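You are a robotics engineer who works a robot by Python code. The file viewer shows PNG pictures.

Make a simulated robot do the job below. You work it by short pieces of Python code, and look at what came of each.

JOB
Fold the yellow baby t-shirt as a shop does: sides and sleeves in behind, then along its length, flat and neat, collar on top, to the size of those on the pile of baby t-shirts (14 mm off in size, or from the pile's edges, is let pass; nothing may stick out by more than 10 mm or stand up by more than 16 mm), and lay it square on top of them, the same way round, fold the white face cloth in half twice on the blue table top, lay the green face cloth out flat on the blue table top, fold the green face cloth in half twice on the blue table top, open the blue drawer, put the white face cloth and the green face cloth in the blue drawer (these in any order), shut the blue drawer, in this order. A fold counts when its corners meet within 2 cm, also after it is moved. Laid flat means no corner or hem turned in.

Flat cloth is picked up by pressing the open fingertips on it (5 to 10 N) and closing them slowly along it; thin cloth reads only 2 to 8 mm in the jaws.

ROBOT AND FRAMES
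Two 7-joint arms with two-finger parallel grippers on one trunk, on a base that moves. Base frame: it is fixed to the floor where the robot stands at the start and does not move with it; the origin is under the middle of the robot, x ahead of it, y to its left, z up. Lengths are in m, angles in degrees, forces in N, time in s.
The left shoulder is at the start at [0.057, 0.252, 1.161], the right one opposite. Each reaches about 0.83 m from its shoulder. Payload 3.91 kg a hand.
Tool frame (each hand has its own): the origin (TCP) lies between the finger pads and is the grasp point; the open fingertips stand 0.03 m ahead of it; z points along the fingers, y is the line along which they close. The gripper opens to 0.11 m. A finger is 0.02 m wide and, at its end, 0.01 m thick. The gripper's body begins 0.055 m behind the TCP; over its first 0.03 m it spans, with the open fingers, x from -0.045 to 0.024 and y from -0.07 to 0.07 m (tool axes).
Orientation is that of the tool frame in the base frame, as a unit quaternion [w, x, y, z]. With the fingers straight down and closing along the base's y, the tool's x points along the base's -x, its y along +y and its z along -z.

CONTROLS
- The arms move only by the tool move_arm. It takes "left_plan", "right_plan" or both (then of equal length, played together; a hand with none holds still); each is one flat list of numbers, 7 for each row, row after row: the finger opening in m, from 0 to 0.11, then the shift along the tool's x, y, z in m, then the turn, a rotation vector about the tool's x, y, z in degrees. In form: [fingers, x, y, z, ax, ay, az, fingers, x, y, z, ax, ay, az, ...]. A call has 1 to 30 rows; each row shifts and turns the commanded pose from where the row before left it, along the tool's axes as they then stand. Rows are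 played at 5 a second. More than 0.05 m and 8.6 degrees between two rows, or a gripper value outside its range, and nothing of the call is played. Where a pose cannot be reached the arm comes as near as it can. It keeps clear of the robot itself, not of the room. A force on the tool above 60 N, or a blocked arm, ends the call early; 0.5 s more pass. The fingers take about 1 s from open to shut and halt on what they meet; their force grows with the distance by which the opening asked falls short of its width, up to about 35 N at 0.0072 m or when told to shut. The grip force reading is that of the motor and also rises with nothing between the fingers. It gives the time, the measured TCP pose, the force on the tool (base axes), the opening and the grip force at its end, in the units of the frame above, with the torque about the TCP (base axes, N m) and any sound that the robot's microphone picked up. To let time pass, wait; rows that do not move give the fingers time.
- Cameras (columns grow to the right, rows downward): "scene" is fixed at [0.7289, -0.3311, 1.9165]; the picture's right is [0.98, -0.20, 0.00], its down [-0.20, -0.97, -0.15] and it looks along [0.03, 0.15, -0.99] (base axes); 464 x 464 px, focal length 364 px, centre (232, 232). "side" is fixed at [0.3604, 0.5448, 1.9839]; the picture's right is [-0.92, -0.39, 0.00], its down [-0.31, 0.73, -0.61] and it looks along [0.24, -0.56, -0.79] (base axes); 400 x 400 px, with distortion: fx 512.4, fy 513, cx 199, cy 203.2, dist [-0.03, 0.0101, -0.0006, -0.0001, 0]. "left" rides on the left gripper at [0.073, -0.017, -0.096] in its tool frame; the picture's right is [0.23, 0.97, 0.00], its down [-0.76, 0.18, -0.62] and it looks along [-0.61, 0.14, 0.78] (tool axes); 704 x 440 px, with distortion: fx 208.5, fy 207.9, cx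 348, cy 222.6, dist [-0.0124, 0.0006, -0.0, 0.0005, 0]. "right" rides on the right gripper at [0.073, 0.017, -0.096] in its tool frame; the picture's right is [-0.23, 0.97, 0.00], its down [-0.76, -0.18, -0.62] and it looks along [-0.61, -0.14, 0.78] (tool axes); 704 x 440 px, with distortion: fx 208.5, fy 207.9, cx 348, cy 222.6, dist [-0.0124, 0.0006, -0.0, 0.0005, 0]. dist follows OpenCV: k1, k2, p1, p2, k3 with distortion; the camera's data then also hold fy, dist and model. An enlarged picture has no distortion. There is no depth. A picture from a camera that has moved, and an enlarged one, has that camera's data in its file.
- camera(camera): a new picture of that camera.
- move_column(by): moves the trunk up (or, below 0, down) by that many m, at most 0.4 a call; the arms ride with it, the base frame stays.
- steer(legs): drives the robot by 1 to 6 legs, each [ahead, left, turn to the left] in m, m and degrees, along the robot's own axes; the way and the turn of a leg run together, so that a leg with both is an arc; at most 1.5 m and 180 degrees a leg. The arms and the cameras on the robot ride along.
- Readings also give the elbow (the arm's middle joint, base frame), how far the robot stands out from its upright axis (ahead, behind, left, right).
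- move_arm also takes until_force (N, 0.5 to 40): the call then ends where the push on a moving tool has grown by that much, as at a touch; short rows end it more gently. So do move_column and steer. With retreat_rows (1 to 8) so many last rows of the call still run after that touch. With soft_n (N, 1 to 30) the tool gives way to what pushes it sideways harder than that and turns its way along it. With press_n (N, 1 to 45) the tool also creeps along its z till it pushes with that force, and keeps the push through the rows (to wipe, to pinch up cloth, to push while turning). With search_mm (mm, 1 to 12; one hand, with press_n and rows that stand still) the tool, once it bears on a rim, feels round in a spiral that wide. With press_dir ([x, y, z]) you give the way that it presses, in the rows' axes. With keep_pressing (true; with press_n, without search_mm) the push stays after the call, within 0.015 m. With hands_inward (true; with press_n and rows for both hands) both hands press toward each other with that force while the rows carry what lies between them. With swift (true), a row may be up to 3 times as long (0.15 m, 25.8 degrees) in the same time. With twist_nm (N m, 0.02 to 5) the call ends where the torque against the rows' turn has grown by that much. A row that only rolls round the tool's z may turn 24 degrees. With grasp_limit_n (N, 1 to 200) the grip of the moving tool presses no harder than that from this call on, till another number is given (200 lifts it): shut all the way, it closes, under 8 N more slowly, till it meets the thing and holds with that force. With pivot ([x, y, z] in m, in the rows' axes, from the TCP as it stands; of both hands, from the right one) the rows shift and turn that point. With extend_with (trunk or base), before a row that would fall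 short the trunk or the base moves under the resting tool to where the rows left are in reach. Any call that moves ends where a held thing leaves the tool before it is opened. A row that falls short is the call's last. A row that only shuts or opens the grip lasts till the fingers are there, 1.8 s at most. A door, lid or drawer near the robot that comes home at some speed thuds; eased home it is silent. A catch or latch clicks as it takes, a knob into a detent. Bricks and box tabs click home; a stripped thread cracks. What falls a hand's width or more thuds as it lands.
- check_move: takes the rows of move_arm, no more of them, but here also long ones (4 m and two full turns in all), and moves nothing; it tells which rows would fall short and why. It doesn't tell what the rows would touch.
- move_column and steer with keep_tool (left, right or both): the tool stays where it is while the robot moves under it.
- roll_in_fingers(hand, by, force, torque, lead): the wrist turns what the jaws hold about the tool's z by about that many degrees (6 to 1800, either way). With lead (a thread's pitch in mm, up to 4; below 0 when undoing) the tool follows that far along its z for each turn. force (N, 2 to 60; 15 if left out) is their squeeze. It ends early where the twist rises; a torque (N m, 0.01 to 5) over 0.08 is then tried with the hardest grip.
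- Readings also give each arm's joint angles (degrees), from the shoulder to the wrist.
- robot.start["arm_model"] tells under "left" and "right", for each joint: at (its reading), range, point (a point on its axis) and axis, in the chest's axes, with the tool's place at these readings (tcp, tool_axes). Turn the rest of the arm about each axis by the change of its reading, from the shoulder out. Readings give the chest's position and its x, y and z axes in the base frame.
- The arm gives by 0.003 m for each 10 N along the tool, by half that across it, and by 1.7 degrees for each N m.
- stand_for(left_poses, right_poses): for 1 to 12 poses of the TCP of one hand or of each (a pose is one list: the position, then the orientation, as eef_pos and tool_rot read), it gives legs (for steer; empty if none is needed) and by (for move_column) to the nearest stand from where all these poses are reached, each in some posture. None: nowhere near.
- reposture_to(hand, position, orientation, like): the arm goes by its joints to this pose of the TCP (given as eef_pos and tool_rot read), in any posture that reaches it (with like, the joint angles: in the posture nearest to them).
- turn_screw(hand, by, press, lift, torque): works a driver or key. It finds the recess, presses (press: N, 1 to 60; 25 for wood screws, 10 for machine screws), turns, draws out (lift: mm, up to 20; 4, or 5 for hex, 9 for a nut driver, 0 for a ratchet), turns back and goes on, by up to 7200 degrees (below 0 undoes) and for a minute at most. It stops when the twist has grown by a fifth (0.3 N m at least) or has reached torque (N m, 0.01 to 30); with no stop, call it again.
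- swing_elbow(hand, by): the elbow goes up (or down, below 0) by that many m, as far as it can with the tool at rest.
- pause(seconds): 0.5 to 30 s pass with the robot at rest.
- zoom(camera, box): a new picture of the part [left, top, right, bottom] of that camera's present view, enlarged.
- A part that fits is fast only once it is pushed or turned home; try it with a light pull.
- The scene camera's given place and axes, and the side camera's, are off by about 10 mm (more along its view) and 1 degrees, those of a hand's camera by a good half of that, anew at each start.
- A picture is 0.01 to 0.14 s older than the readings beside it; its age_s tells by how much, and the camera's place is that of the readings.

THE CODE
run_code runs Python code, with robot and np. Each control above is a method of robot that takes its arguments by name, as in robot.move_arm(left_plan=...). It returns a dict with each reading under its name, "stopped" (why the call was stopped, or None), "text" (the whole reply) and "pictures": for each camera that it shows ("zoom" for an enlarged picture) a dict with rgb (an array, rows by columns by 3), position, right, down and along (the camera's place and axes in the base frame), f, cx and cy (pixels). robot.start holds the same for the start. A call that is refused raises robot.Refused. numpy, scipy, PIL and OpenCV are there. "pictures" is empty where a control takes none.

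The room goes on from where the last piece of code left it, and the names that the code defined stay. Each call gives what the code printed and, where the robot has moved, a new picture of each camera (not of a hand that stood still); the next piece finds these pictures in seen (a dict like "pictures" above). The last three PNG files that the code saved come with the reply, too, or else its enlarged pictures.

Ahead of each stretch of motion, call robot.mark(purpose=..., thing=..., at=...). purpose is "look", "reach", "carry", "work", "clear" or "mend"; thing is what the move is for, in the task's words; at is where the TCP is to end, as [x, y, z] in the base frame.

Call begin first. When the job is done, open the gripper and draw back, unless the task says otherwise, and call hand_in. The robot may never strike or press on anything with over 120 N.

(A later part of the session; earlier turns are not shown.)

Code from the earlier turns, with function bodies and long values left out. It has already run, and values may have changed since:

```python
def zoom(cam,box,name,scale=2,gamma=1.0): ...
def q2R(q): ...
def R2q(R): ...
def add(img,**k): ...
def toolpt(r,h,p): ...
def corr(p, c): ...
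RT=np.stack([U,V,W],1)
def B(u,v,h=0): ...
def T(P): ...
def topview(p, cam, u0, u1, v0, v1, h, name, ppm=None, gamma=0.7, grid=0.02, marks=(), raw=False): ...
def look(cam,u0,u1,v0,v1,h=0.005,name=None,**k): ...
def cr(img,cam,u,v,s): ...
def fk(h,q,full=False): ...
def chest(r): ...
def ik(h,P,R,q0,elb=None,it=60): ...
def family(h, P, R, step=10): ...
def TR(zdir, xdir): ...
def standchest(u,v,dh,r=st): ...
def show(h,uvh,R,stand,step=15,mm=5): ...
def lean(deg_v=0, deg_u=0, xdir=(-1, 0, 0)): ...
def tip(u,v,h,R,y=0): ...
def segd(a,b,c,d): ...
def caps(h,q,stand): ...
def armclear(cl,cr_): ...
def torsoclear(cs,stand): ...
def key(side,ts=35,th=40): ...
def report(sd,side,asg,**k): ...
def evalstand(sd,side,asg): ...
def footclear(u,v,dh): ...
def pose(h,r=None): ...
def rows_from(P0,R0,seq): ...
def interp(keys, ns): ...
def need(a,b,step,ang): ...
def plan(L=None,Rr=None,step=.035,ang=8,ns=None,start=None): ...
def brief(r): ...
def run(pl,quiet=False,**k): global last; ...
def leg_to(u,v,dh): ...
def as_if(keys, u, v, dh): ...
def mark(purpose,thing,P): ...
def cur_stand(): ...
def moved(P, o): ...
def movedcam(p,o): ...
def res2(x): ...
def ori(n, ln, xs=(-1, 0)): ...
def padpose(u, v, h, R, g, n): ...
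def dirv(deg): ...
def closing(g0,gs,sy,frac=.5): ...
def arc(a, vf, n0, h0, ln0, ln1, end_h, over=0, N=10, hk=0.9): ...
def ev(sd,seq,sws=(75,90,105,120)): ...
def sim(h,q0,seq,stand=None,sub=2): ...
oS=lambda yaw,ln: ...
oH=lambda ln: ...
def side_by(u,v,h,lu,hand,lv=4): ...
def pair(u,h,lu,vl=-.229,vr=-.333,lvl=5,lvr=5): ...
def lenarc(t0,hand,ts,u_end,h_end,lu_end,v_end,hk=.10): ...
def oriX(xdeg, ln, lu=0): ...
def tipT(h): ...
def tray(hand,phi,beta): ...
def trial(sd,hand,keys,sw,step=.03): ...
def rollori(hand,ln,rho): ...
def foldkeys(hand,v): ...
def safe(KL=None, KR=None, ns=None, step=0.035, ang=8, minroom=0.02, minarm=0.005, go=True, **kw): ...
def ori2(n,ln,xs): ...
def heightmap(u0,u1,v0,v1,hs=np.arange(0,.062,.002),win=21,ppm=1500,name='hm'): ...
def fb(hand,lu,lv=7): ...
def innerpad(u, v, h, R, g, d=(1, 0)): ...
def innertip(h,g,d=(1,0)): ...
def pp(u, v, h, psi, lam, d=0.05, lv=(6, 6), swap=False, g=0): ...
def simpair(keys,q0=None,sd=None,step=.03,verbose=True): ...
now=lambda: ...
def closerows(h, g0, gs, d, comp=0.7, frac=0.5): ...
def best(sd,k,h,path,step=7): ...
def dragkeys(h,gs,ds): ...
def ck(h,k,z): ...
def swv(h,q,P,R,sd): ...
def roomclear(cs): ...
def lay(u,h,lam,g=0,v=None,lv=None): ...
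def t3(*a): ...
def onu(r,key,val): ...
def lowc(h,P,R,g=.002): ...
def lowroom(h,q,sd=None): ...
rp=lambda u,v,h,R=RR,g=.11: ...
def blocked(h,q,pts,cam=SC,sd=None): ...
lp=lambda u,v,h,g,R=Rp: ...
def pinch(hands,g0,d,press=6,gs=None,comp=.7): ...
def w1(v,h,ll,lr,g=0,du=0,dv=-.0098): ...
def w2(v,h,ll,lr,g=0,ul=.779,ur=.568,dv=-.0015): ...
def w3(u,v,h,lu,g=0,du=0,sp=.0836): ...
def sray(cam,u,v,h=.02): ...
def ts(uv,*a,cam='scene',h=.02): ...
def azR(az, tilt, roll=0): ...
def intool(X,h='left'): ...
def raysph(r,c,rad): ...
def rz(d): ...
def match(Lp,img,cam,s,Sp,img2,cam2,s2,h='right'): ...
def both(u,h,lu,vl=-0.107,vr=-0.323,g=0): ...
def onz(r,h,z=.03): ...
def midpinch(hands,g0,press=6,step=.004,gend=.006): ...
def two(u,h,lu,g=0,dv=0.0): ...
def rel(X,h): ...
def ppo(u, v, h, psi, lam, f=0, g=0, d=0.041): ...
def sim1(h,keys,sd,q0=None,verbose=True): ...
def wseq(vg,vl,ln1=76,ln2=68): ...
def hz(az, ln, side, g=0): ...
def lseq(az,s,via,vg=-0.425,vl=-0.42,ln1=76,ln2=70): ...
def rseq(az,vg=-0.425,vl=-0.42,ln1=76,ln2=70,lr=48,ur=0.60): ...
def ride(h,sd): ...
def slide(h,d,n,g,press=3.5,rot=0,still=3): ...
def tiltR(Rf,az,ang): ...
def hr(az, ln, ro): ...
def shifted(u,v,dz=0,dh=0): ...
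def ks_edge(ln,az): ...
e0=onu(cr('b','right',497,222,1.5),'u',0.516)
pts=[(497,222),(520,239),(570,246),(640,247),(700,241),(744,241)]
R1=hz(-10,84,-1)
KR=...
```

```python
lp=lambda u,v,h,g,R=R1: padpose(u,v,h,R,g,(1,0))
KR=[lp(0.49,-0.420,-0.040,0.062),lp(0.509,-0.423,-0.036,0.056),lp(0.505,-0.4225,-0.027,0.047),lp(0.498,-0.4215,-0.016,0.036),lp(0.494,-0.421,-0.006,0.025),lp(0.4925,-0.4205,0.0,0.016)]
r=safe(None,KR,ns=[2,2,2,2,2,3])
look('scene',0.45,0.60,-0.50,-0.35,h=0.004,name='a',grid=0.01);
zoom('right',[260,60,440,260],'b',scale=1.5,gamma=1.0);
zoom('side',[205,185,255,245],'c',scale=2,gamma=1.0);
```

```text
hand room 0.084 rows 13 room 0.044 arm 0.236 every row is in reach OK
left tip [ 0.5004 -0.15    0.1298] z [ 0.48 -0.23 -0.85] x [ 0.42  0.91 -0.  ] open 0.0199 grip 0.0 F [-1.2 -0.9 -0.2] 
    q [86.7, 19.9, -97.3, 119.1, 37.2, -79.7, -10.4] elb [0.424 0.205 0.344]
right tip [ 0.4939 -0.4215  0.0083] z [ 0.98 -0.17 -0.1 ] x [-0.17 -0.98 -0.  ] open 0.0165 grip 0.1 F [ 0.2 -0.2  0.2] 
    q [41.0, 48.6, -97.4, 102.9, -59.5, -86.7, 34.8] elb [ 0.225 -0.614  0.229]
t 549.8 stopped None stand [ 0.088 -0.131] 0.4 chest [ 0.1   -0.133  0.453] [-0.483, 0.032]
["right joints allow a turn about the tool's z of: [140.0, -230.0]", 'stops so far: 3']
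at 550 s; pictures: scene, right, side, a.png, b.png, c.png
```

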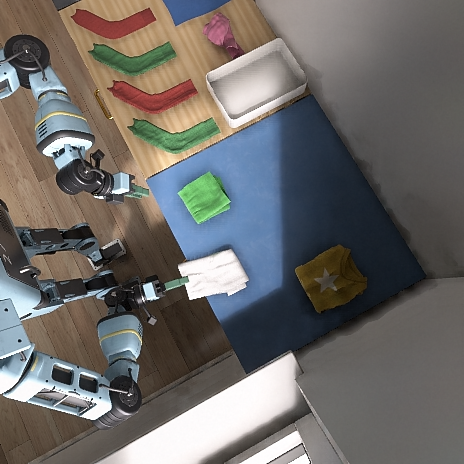

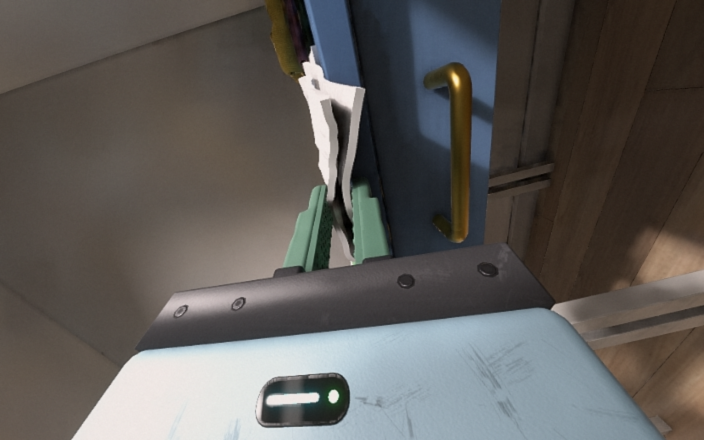

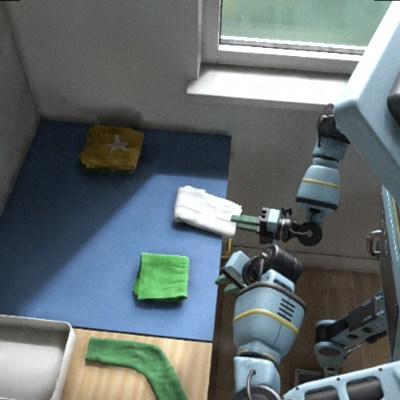

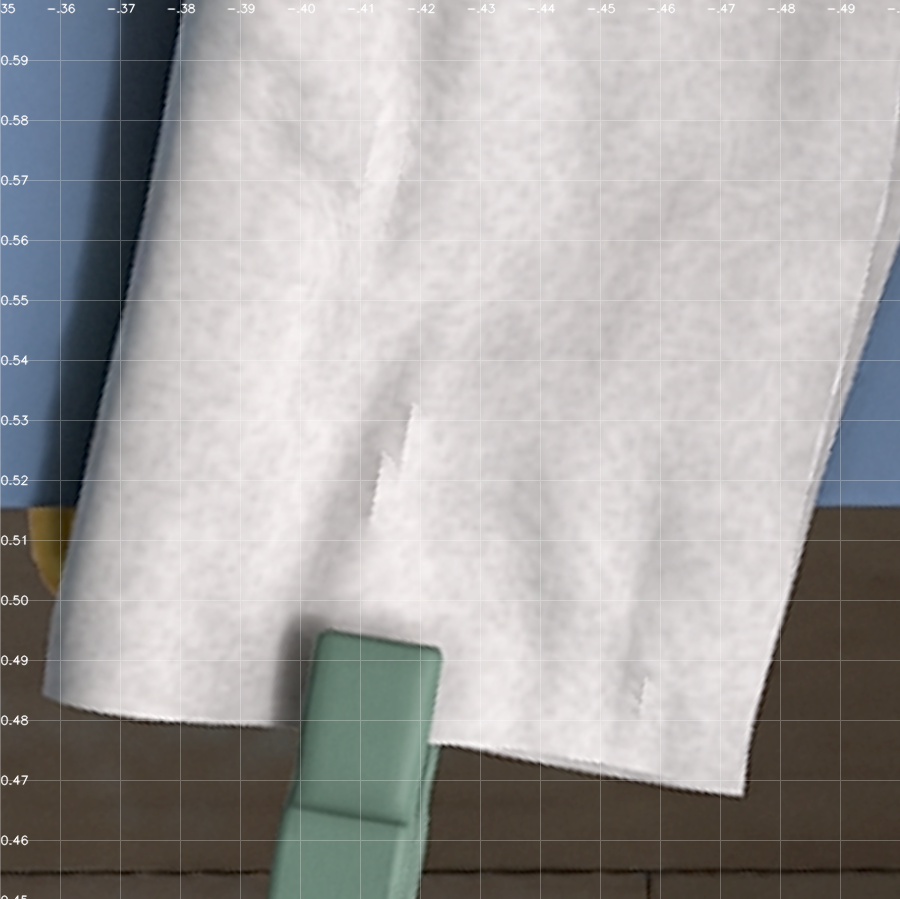

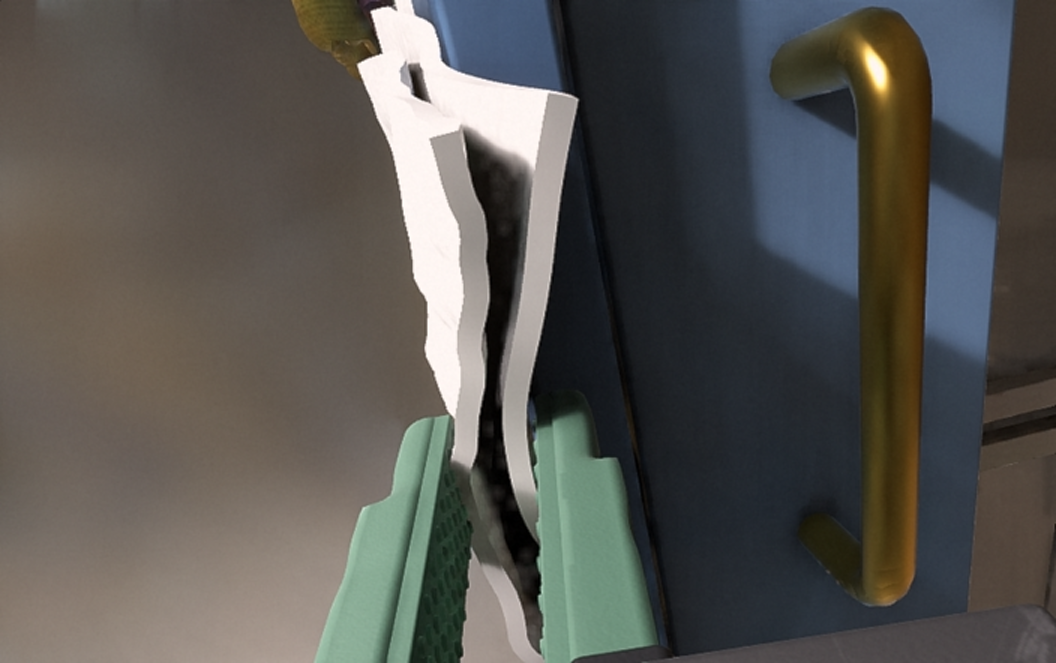

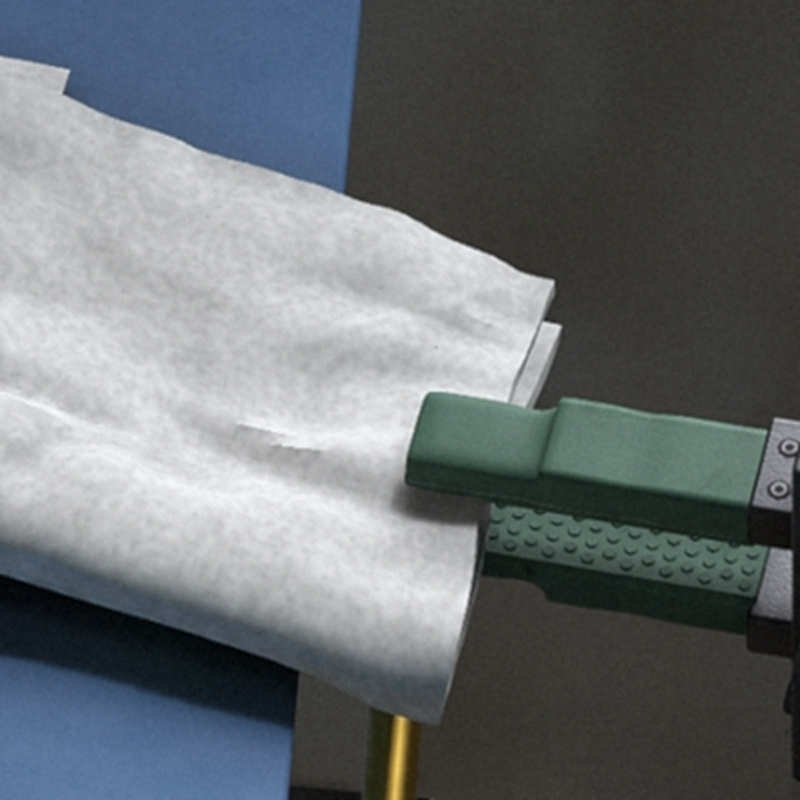

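```python
mark('mend','white face cloth: hang the strip straight',B(0.475,-0.455,0.275))
KR=[(0.008,*tip(0.4935,-0.421,0.005,R1)),(0,*tip(0.4935,-0.421,0.005,R1))]
K3=[(0,*tip(0.515,-0.428,0.07,hz(-8,62,-1))),(0,*tip(0.535,-0.442,0.165,hz(-4,40,-1))),(0,*tip(0.52,-0.452,0.252,hz(0,26,-1))),(0,*tip(0.487,-0.455,0.25,hz(0,22,-1)))]
K4=[(0,*tip(0.49,-0.455,0.195,hz(0,22,-1))),(0,*tip(0.60,-0.455,0.14,hz(0,24,-1))),(0,*tip(0.70,-0.455,0.095,hz(0,28,-1))),(0,*tip(0.63,-0.455,0.115,hz(0,42,-1))),(0,*tip(0.57,-0.455,0.075,hz(0,60,-1))),(0,*tip(0.548,-0.455,0.024,hz(0,75,-1)))]
sim1('right',[now()[1]]+KR+K3+K4,cur_stand());
```

```text
1 n 1 err 0.000 room 0.045 torso 0.149 [ 41  48 -97 102 -60 -87  35] elb [ 0.225 -0.612  0.227]
2 n 1 err 0.000 room 0.045 torso 0.149 [ 41  48 -97 102 -60 -87  35] elb [ 0.225 -0.612  0.227]
3 n 3 err 0.000 room 0.037 torso 0.148 [ 53  62 -92 127 -26 -74  16] elb [ 0.232 -0.665  0.305]
4 n 4 err 0.000 room 0.076 torso 0.172 [ 75  72 -82 135  30 -70 -12] elb [ 0.236 -0.692  0.387]
5 n 4 err 0.000 room 0.103 torso 0.197 [ 90  74 -74 133  67 -81 -31] elb [ 0.237 -0.697  0.427]
6 n 2 err 0.000 room 0.098 torso 0.200 [ 91  77 -73 137  71 -83 -30] elb [ 0.222 -0.702  0.432]
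7 n 2 err 0.000 room 0.098 torso 0.200 [ 84  77 -78 135  62 -76 -29] elb [ 0.222 -0.701  0.417]
8 n 5 err 0.000 room 0.101 torso 0.183 [ 82  62 -81 111  57 -68 -36] elb [ 0.289 -0.665  0.383]
9 n 4 err 0.000 room 0.125 torso 0.160 [ 81  49 -82  87  55 -58 -45] elb [ 0.342 -0.616  0.354]
10 n 3 err 0.000 room 0.107 torso 0.166 [ 73  63 -81 112  29 -55 -22] elb [ 0.273 -0.667  0.358]
11 n 3 err 0.000 room 0.073 torso 0.188 [ 52  67 -81 119 -19 -53   8] elb [ 0.22  -0.679  0.325]
12 n 3 err 0.000 room 0.035 torso 0.178 [ 39  60 -82 106 -55 -58  31] elb [ 0.203 -0.657  0.273]
at 550 s; pictures: none, as the robot has not moved
```

```python
r=safe(None,KR+K3,ns=[2,4,5,5,5,4])
zoom('side',[200,110,290,250],'a',scale=2,gamma=1.2);
zoom('right',[270,30,470,230],'b',scale=1.5,gamma=1.4);
zoom('scene',[160,250,240,330],'c',scale=1.5,gamma=1.0);
```

```text
hand room 0.102 rows 25 room 0.037 arm 0.209 every row is in reach OK
left tip [ 0.5004 -0.15    0.1298] z [ 0.48 -0.23 -0.85] x [ 0.42  0.91 -0.  ] open 0.0199 grip 0.1 F [-1.2 -0.8  0. ] 
    q [86.7, 19.9, -97.3, 119.1, 37.2, -79.7, -10.4] elb [0.424 0.205 0.344]
right tip [ 0.4864 -0.4542  0.2499] z [ 0.38  0.   -0.93] x [ 0. -1. -0.] open 0.0048 grip 34.7 F [0.2 0.  0. ] 
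    q [90.4, 77.2, -73.2, 136.8, 71.0, -82.9, -30.3] elb [ 0.221 -0.702  0.431]
t 555.7 stopped None stand [ 0.088 -0.131] 0.4 chest [ 0.1   -0.133  0.453] [-0.483, 0.032]
["right joints allow a turn about the tool's z of: [200.0, -140.0]", 'stops so far: 3']
at 557 s; pictures: scene, right, side, a.png, b.png, c.png
```

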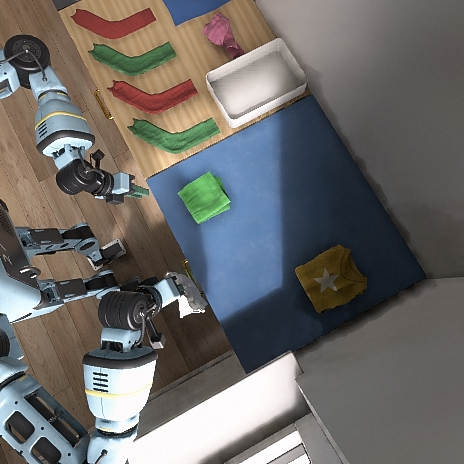

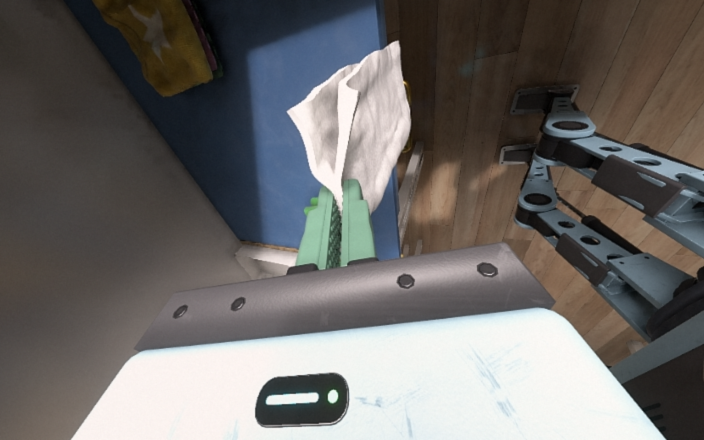

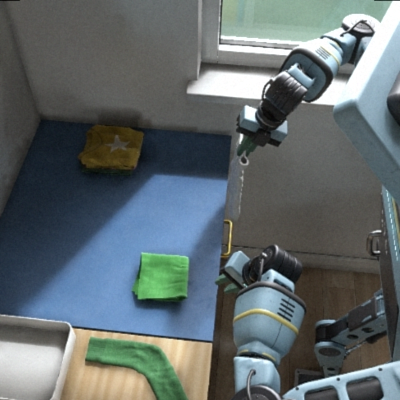

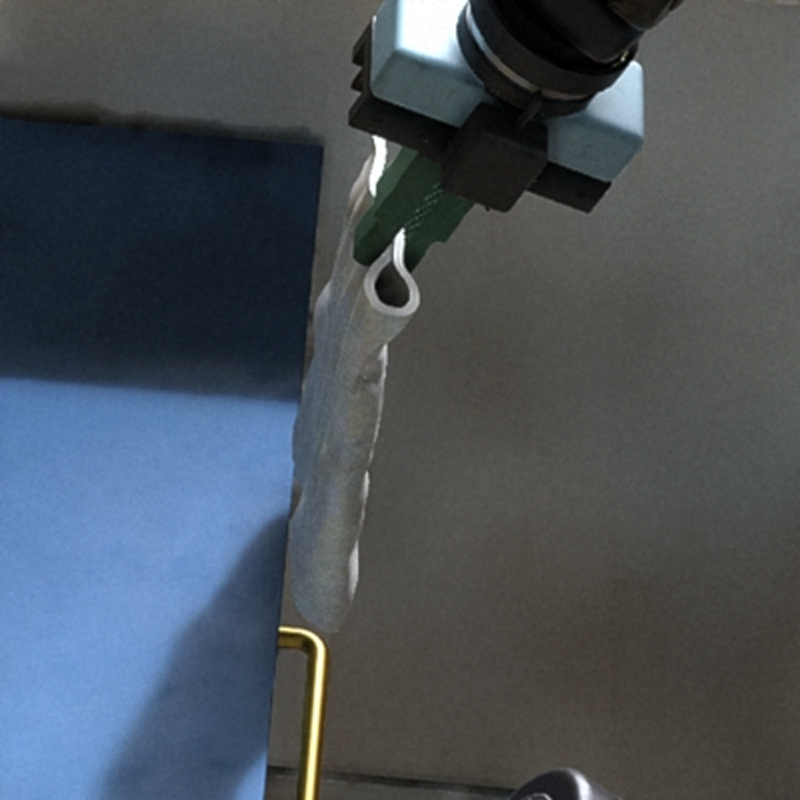

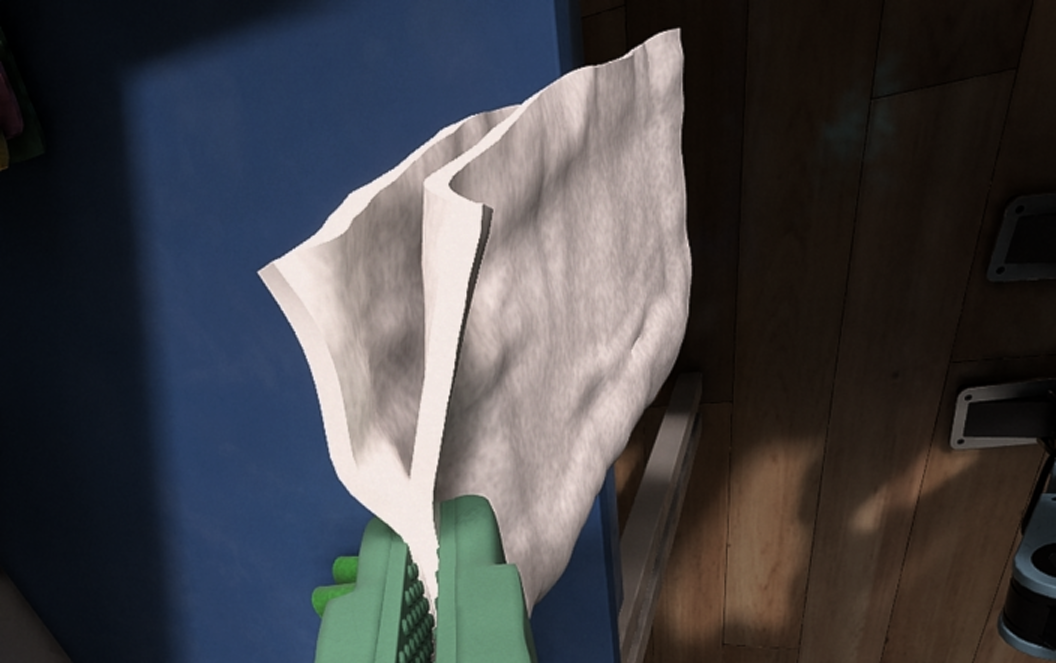

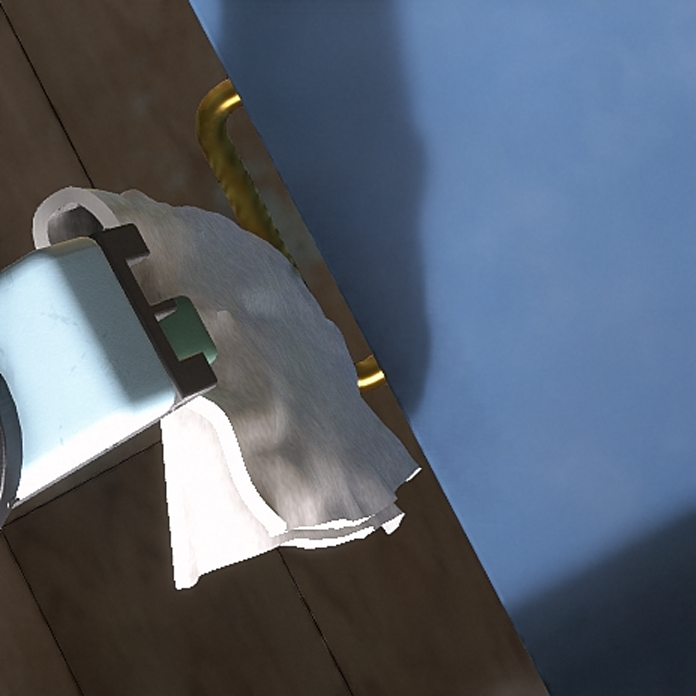

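```python
mark('work','white face cloth: second fold',B(0.67,-0.455,0.125))
K4=[(0,*tip(0.478,-0.455,0.225,hz(0,21,-1))),(0,*tip(0.482,-0.455,0.185,hz(0,20,-1))),(0,*tip(0.53,-0.455,0.145,hz(0,20,-1))),(0,*tip(0.60,-0.455,0.115,hz(0,21,-1))),(0,*tip(0.682,-0.455,0.098,hz(0,23,-1)))]
r=safe(None,K4,ns=[2,3,4,5,6])
zoom('side',[155,150,245,250],'a',scale=2,gamma=1.1);
look('right',0.48,0.72,-0.57,-0.35,h=0.006,name='b');
look('scene',0.48,0.72,-0.57,-0.35,h=0.006,name='c');
```

```text
hand room 0.151 rows 20 room 0.096 arm 0.235 every row is in reach OK
left tip [ 0.5004 -0.1501  0.1299] z [ 0.48 -0.23 -0.85] x [ 0.42  0.91 -0.  ] open 0.0199 grip 0.1 F [-1.  -0.9  0. ] 
    q [86.6, 19.9, -97.4, 119.0, 37.1, -79.6, -10.4] elb [0.424 0.205 0.345]
right tip [ 0.682  -0.4554  0.0989] z [ 0.39 -0.   -0.92] x [ 0. -1.  0.] open 0.0048 grip 35.2 F [-0.2  0.1  0.2] 
    q [81.7, 49.9, -81.6, 87.8, 59.6, -62.6, -46.7] elb [ 0.341 -0.619  0.36 ]
t 561.4 stopped None stand [ 0.088 -0.131] 0.4 chest [ 0.1   -0.133  0.454] [-0.483, 0.032]
["right joints allow a turn about the tool's z of: [290.0, -130.0]", 'stops so far: 3']
at 562 s; pictures: scene, right, side, a.png, b.png, c.png
```

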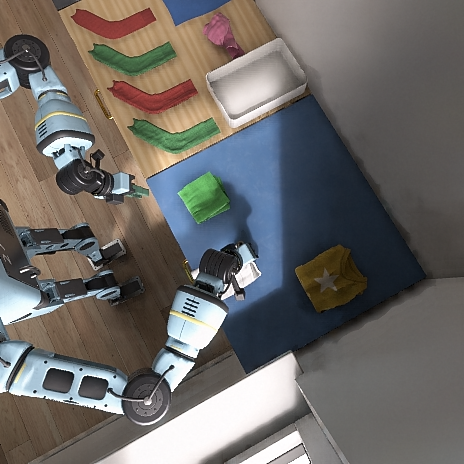

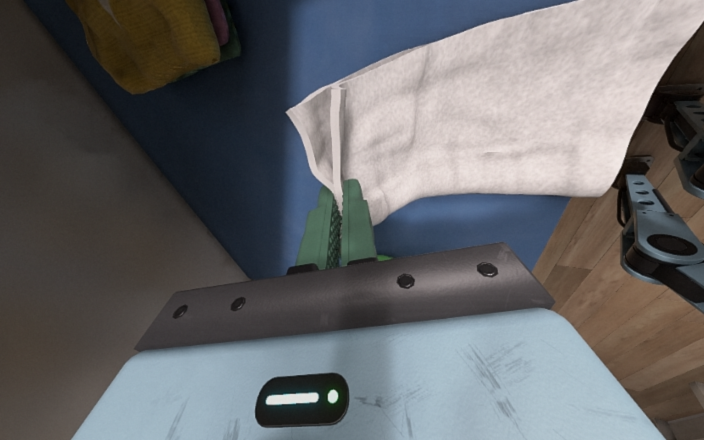

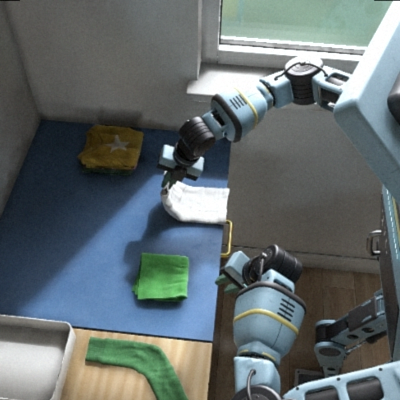

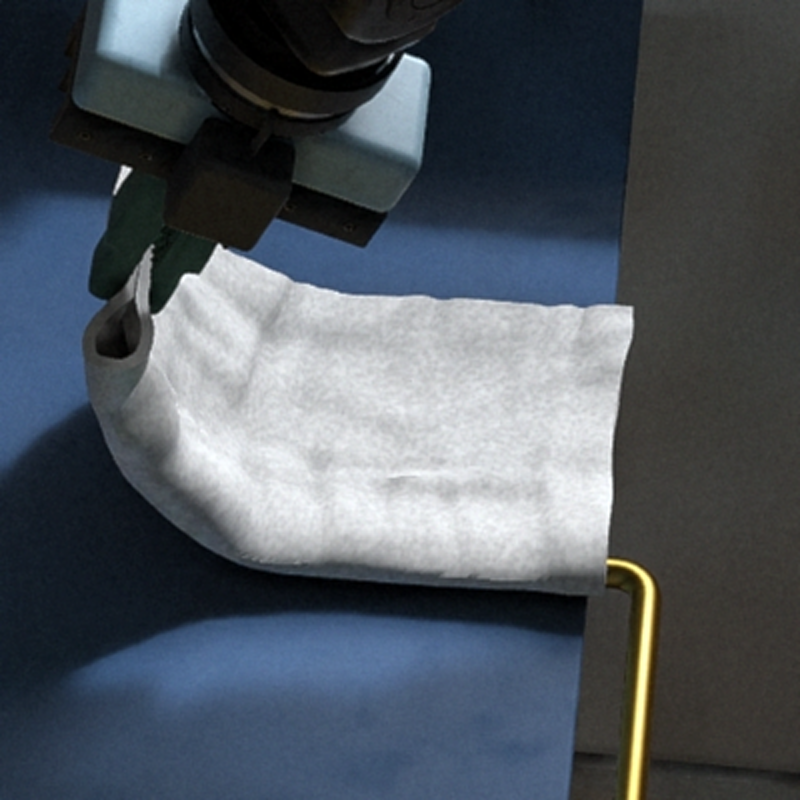

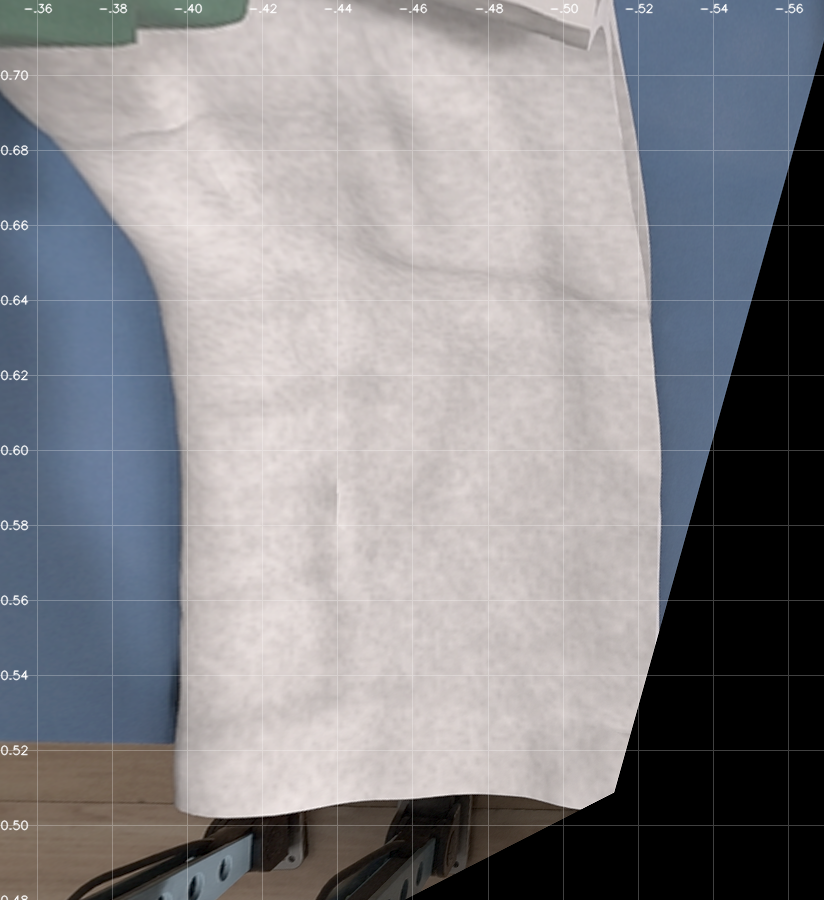

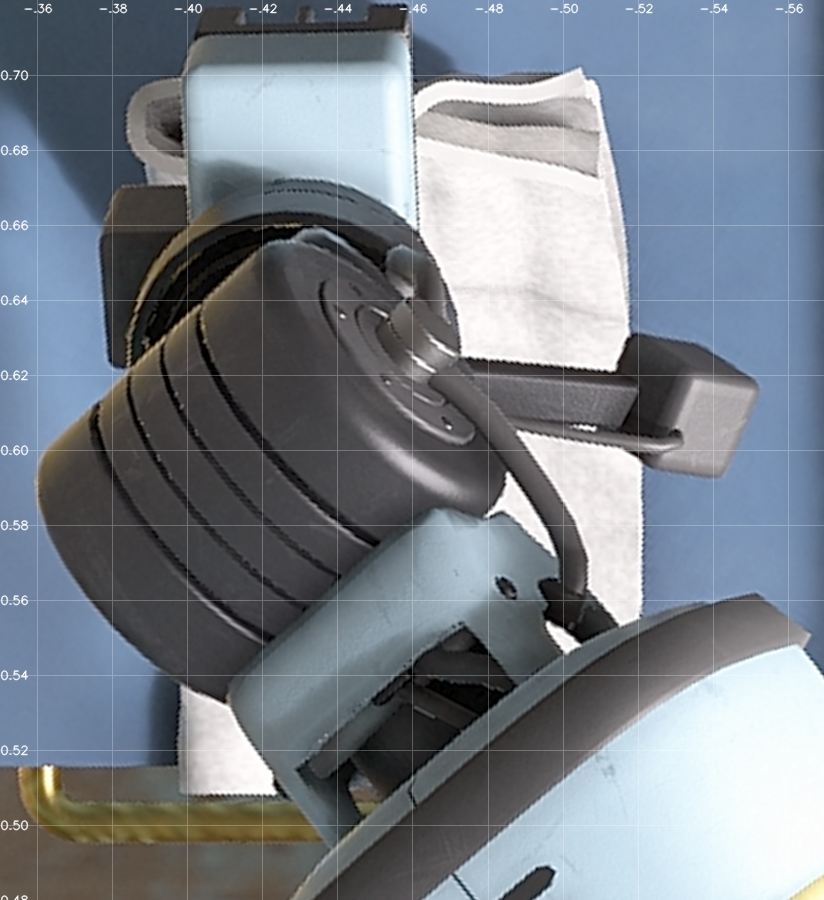

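```python
mark('work','white face cloth: second fold',B(0.522,-0.461,0.04))
K5=[(0,*tip(0.702,-0.455,0.098,hz(0,24,-1))),(0,*tip(0.655,-0.457,0.108,hz(0,36,-1))),(0,*tip(0.605,-0.459,0.098,hz(0,50,-1))),(0,*tip(0.568,-0.461,0.064,hz(0,63,-1))),(0,*tip(0.553,-0.461,0.032,hz(0,72,-1)))]
r=safe(None,K5,ns=[3,4,4,4,4])
zoom('side',[175,165,255,245],'a',scale=2,gamma=1.1);
zoom('right',[260,40,440,240],'b',scale=1.5,gamma=1.2);
look('scene',0.50,0.68,-0.55,-0.37,h=0.012,name='c');
```

```text
hand room 0.057 rows 19 room 0.041 arm 0.233 every row is in reach OK
left tip [ 0.5004 -0.15    0.1298] z [ 0.48 -0.23 -0.85] x [ 0.42  0.91 -0.  ] open 0.0199 grip 0.0 F [-1.3 -0.5  0. ] 
    q [86.7, 19.9, -97.3, 119.1, 37.2, -79.7, -10.4] elb [0.424 0.205 0.344]
right tip [ 0.5531 -0.4606  0.0319] z [ 0.95  0.   -0.31] x [ 0. -1.  0.] open 0.0048 grip 34.5 F [0.1 0.1 0.3] 
    q [39.5, 61.8, -79.9, 109.1, -48.9, -55.2, 27.3] elb [ 0.202 -0.664  0.284]
t 565.9 stopped None stand [ 0.088 -0.131] 0.4 chest [ 0.1   -0.133  0.453] [-0.483, 0.032]
["right joints allow a turn about the tool's z of: [300.0, -220.0]", 'stops so far: 3']
at 566 s; pictures: scene, right, side, a.png, b.png, c.png
```

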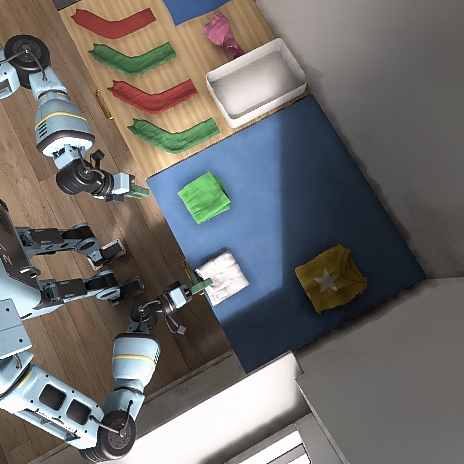

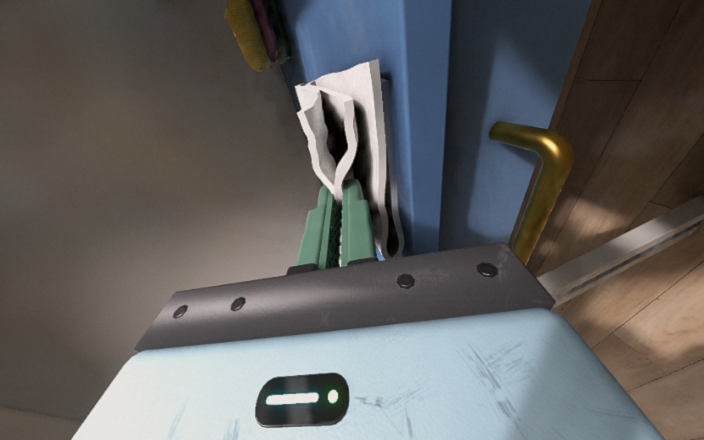

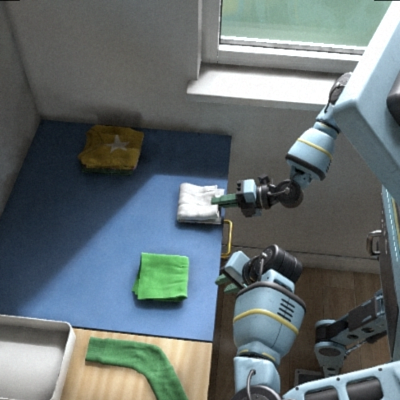

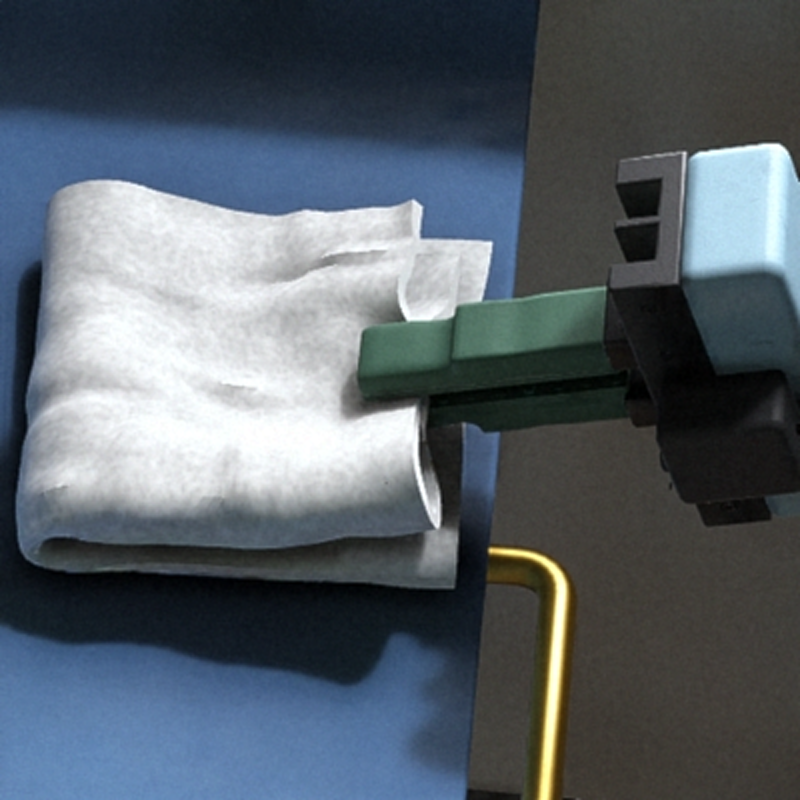

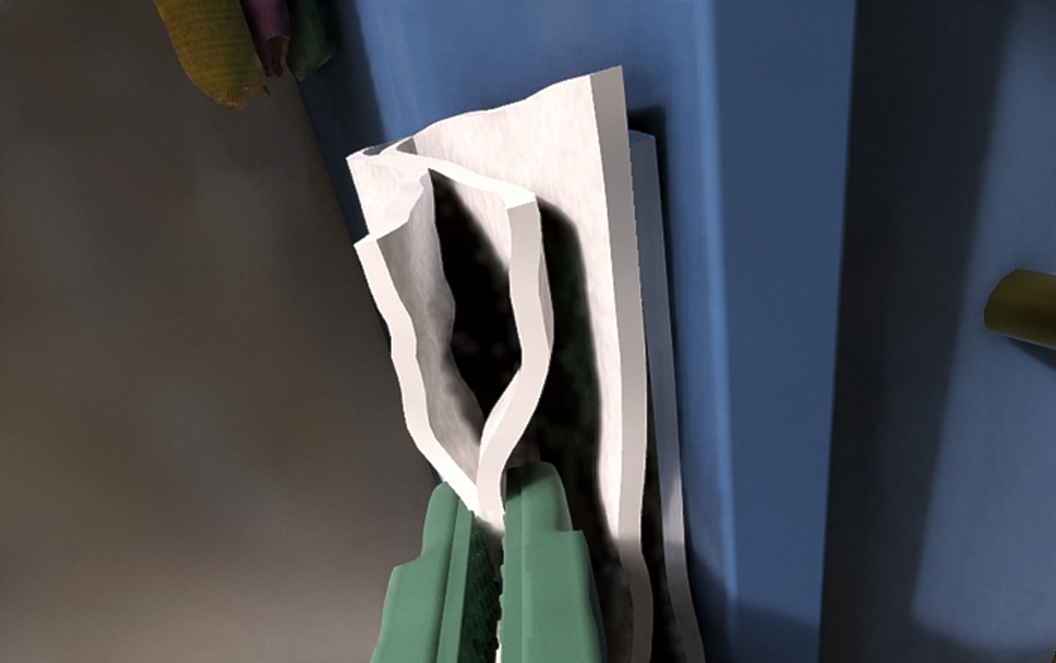

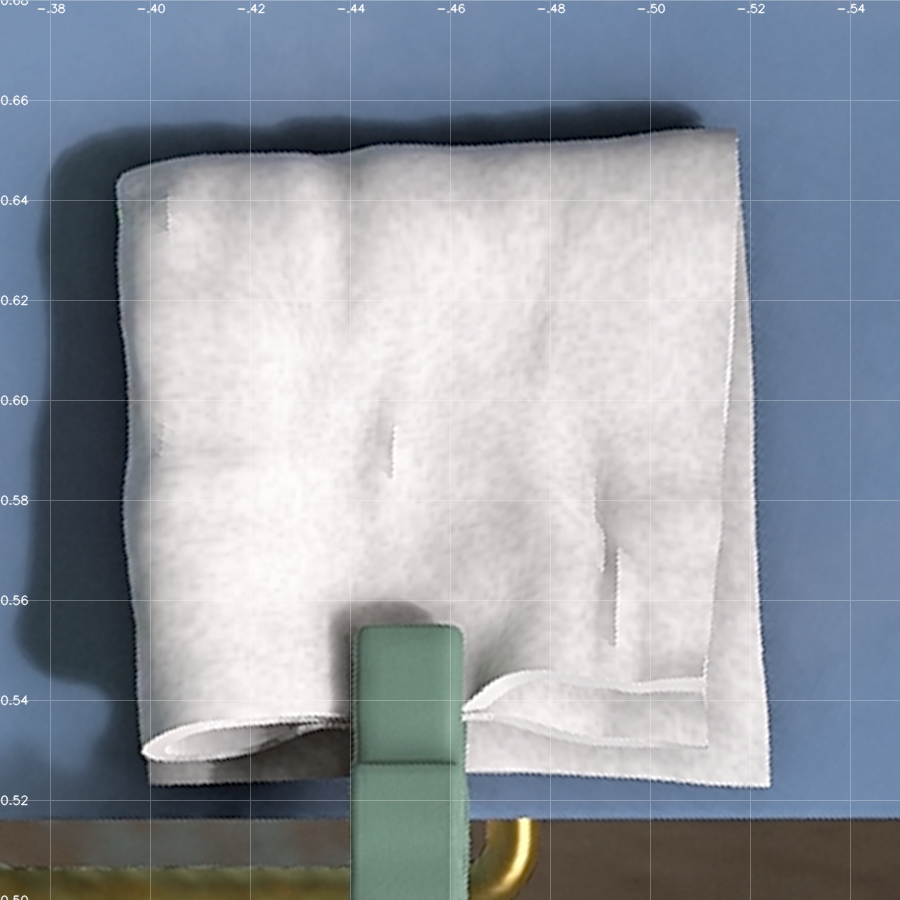

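```python
print('B',ts((0.5228,-0.524),('b','right',608,70,1.5),h=0.012))
print('C',ts((0.531,-0.5115),('b','right',522,203,1.5),h=0.012))
print('D',ts((0.543,-0.511),('b','right',365,242,1.5),h=0.012))
for h in (0.0,0.002,0.004): print('A',onu(cr('b','right',645,134,1.5),'h',h))
for h in (0.008,0.01,0.012): print('B',onu(cr('b','right',608,70,1.5),'h',h))
print('table edge',onu(cr('b','right',718,134,1.5),'u',0.516),onu(cr('b','right',735,600,1.5),'u',0.516))
```

```text
B (array([ 0.5228, -0.5269,  0.0108]), array([0.0029, 0.0029]))
C (array([ 0.532 , -0.5147,  0.0218]), array([0.0031, 0.0031]))
D (array([ 0.5449, -0.5143,  0.0434]), array([0.0031, 0.0031]))
A [ 0.5367 -0.521   0.    ]
A [ 0.5326 -0.5214  0.002 ]
A [ 0.5285 -0.5218  0.004 ]
B [ 0.5291 -0.5298  0.008 ]
B [ 0.5247 -0.5299  0.01  ]
B [ 0.5202 -0.5299  0.012 ]
table edge [ 0.516  -0.5208  0.0004] [ 0.516  -0.4468  0.0007]
at 566 s; pictures: none, as the robot has not moved
```

```python
R2=hz(0,75,-1)
KR=[(0,*tip(0.5465,-0.466,0.027,R2)),lp(0.5458,-0.466,0.0245,0.028,R2),lp(0.5458,-0.466,0.0245,0.028,R2)]
r=safe(None,KR,ns=[3,3,2])
mark('clear','white face cloth',B(0.46,-0.466,0.045))
KR=[lp(0.52,-0.466,0.021,0.03,R2),lp(0.492,-0.466,0.022,0.03,R2)]
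r=safe(None,KR,ns=[3,3])
zoom('side',[175,165,255,245],'a',scale=2,gamma=1.1);
zoom('right',[270,40,410,240],'b',scale=1.5,gamma=1.2);
look('scene',0.50,0.68,-0.55,-0.37,h=0.012,name='c');
```

```text
hand room 0.058 rows 8 room 0.036 arm 0.270 every row is in reach OK
left tip [ 0.5004 -0.15    0.1297] z [ 0.48 -0.23 -0.85] x [ 0.42  0.91 -0.  ] open 0.0199 grip 0.1 F [-1.2 -0.8 -0.1] 
    q [86.7, 19.9, -97.3, 119.1, 37.2, -79.7, -10.4] elb [0.424 0.205 0.344]
right tip [ 0.5491 -0.4663  0.0382] z [ 0.97 -0.   -0.26] x [-0. -1. -0.] open 0.028 grip 0.0 F [0.1 0.1 0. ] 
    q [37.9, 62.6, -79.4, 108.9, -53.6, -56.4, 30.6] elb [ 0.197 -0.666  0.285]
t 567.6 stopped None stand [ 0.088 -0.131] 0.4 chest [ 0.1   -0.133  0.453] [-0.483, 0.032]
["right joints allow a turn about the tool's z of: [310.0, -220.0]", 'stops so far: 3']
hand room 0.067 rows 6 room 0.039 arm 0.273 every row is in reach OK
left tip [ 0.5003 -0.15    0.1298] z [ 0.48 -0.23 -0.85] x [ 0.42  0.91 -0.  ] open 0.0199 grip 0.0 F [-1.4 -0.5  0.1] 
    q [86.7, 19.9, -97.3, 119.1, 37.2, -79.7, -10.4] elb [0.424 0.205 0.344]
right tip [ 0.4957 -0.4661  0.0369] z [ 0.96  0.   -0.26] x [ 0. -1. -0.] open 0.0311 grip 0.2 F [ 0.2 -0.3  0.5] 
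    q [31.9, 65.8, -80.7, 114.4, -58.9, -61.8, 32.3] elb [ 0.174 -0.676  0.293]
t 569.2 stopped None stand [ 0.088 -0.131] 0.4 chest [ 0.1   -0.133  0.453] [-0.483, 0.032]
["right joints allow a turn about the tool's z of: [140.0, -210.0]", 'stops so far: 3']
at 569 s; pictures: scene, right, side, a.png, b.png, c.png
```

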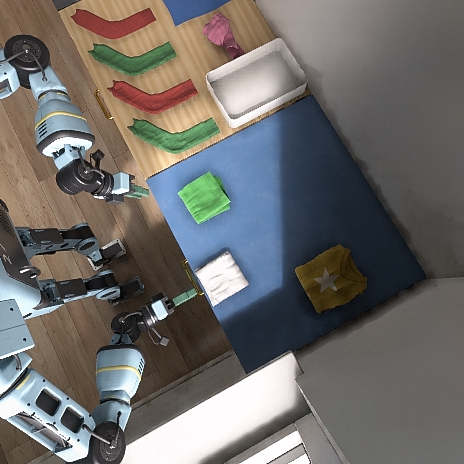

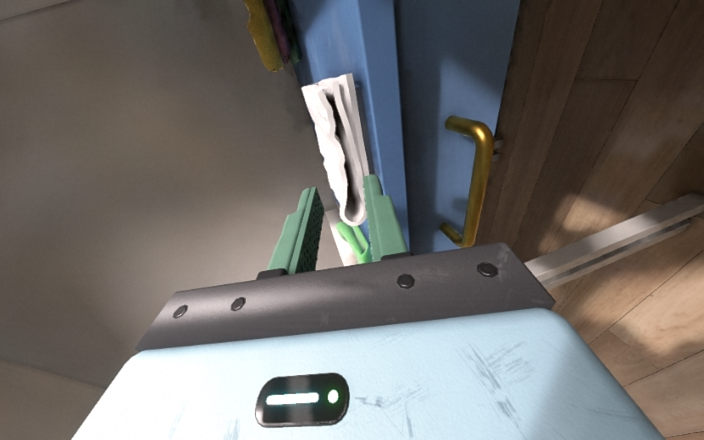

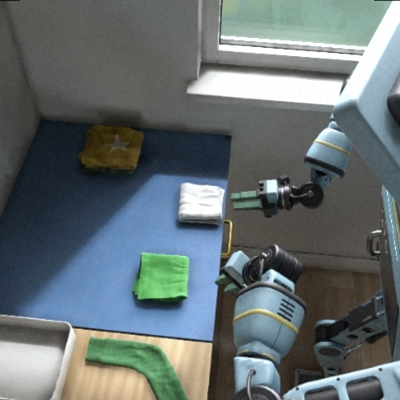

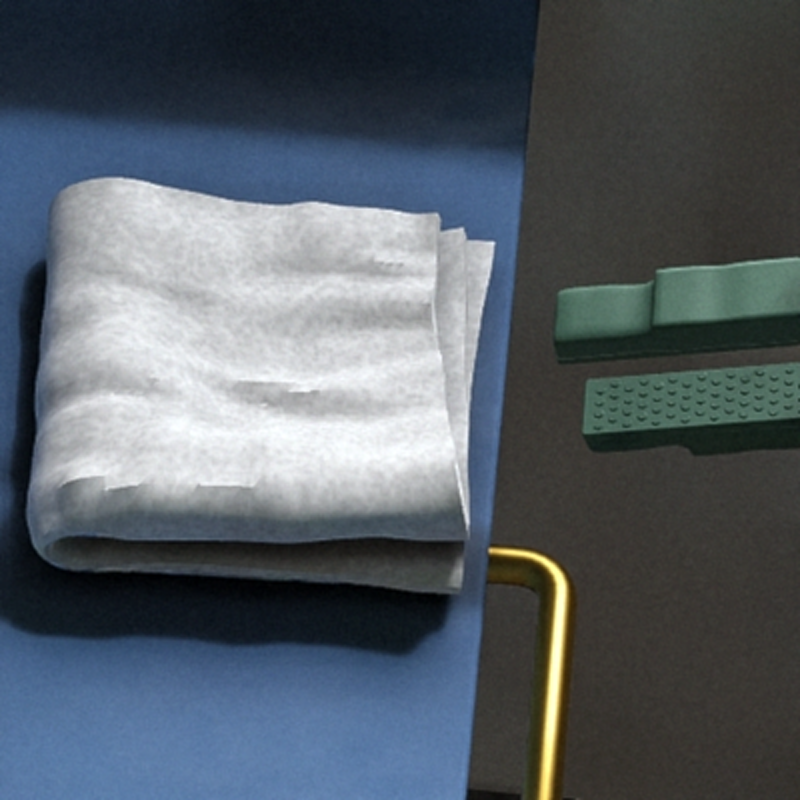

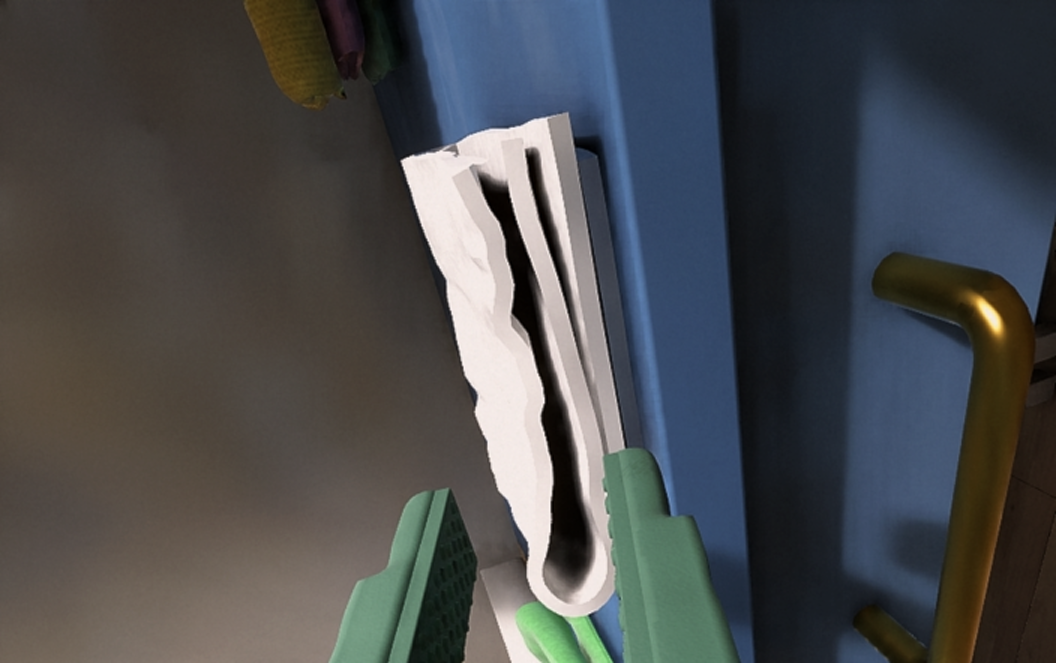

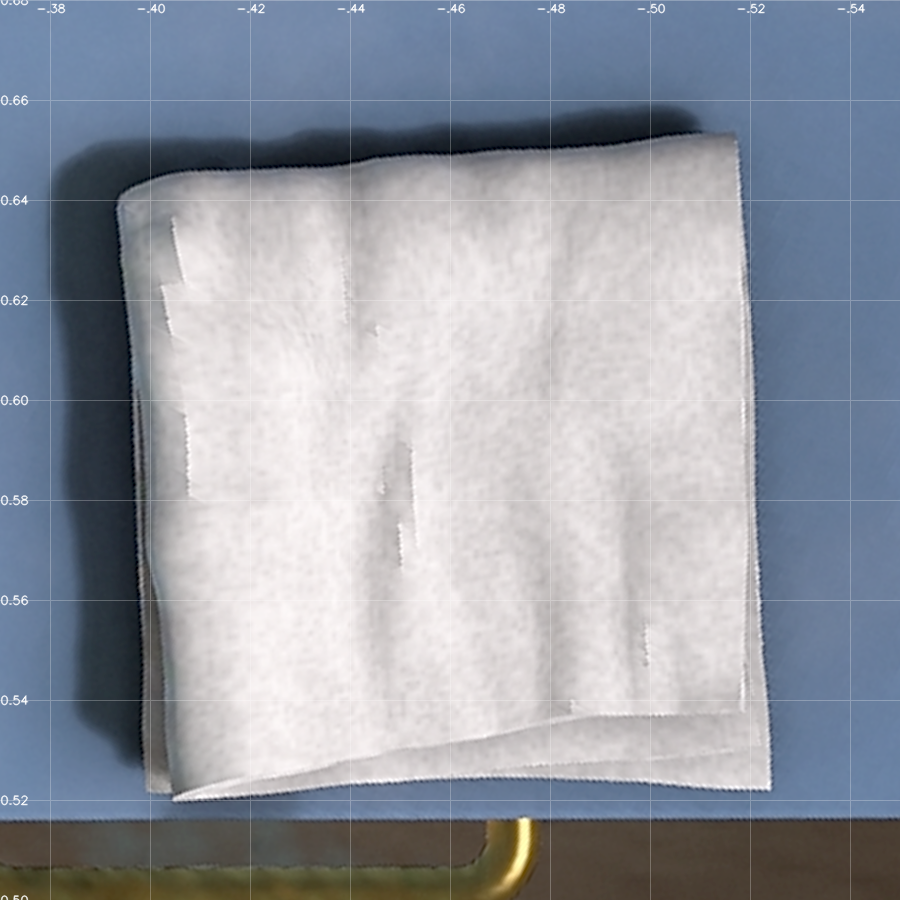

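```python
Bc=ts((0.5222,-0.5243),('b','right',558,116,1.5),h=0.012);print('B',Bc)
Cc=ts((0.5303,-0.5222),('b','right',513,141,1.5),h=0.012);print('C',Cc)
Dc=ts((0.5375,-0.5188),('b','right',463,172,1.5),h=0.012);print('D',Dc)
for h in (0.0,0.002,0.004): print('A',onu(cr('b','right',588,152,1.5),'h',h))
print('B',onu(cr('b','right',558,116,1.5),'u',0.5228),'D',onu(cr('b','right',463,172,1.5),'u',0.538))
print(t3(('a','side',495,242,2),('b','right',549,117,1.5)),t3(('a','side',438,214,2),('b','right',455,177,1.5)))
```

```text
B (array([ 0.5222, -0.5274,  0.0101]), array([0.0031, 0.0031]))
C (array([ 0.5308, -0.5252,  0.0178]), array([0.0031, 0.0031]))
D (array([ 0.5386, -0.522 ,  0.0282]), array([0.0032, 0.0032]))
A [ 0.54  -0.522  0.   ]
A [ 0.5335 -0.5226  0.002 ]
A [ 0.527  -0.5232  0.004 ]
B [ 0.5228 -0.5306  0.01  ] D [ 0.538  -0.5252  0.0283]
(array([ 0.5232, -0.5277,  0.009 ]), array([0.004, 0.004])) (array([ 0.5399, -0.5216,  0.0275]), array([0.0038, 0.0038]))
at 569 s; pictures: none, as the robot has not moved
```

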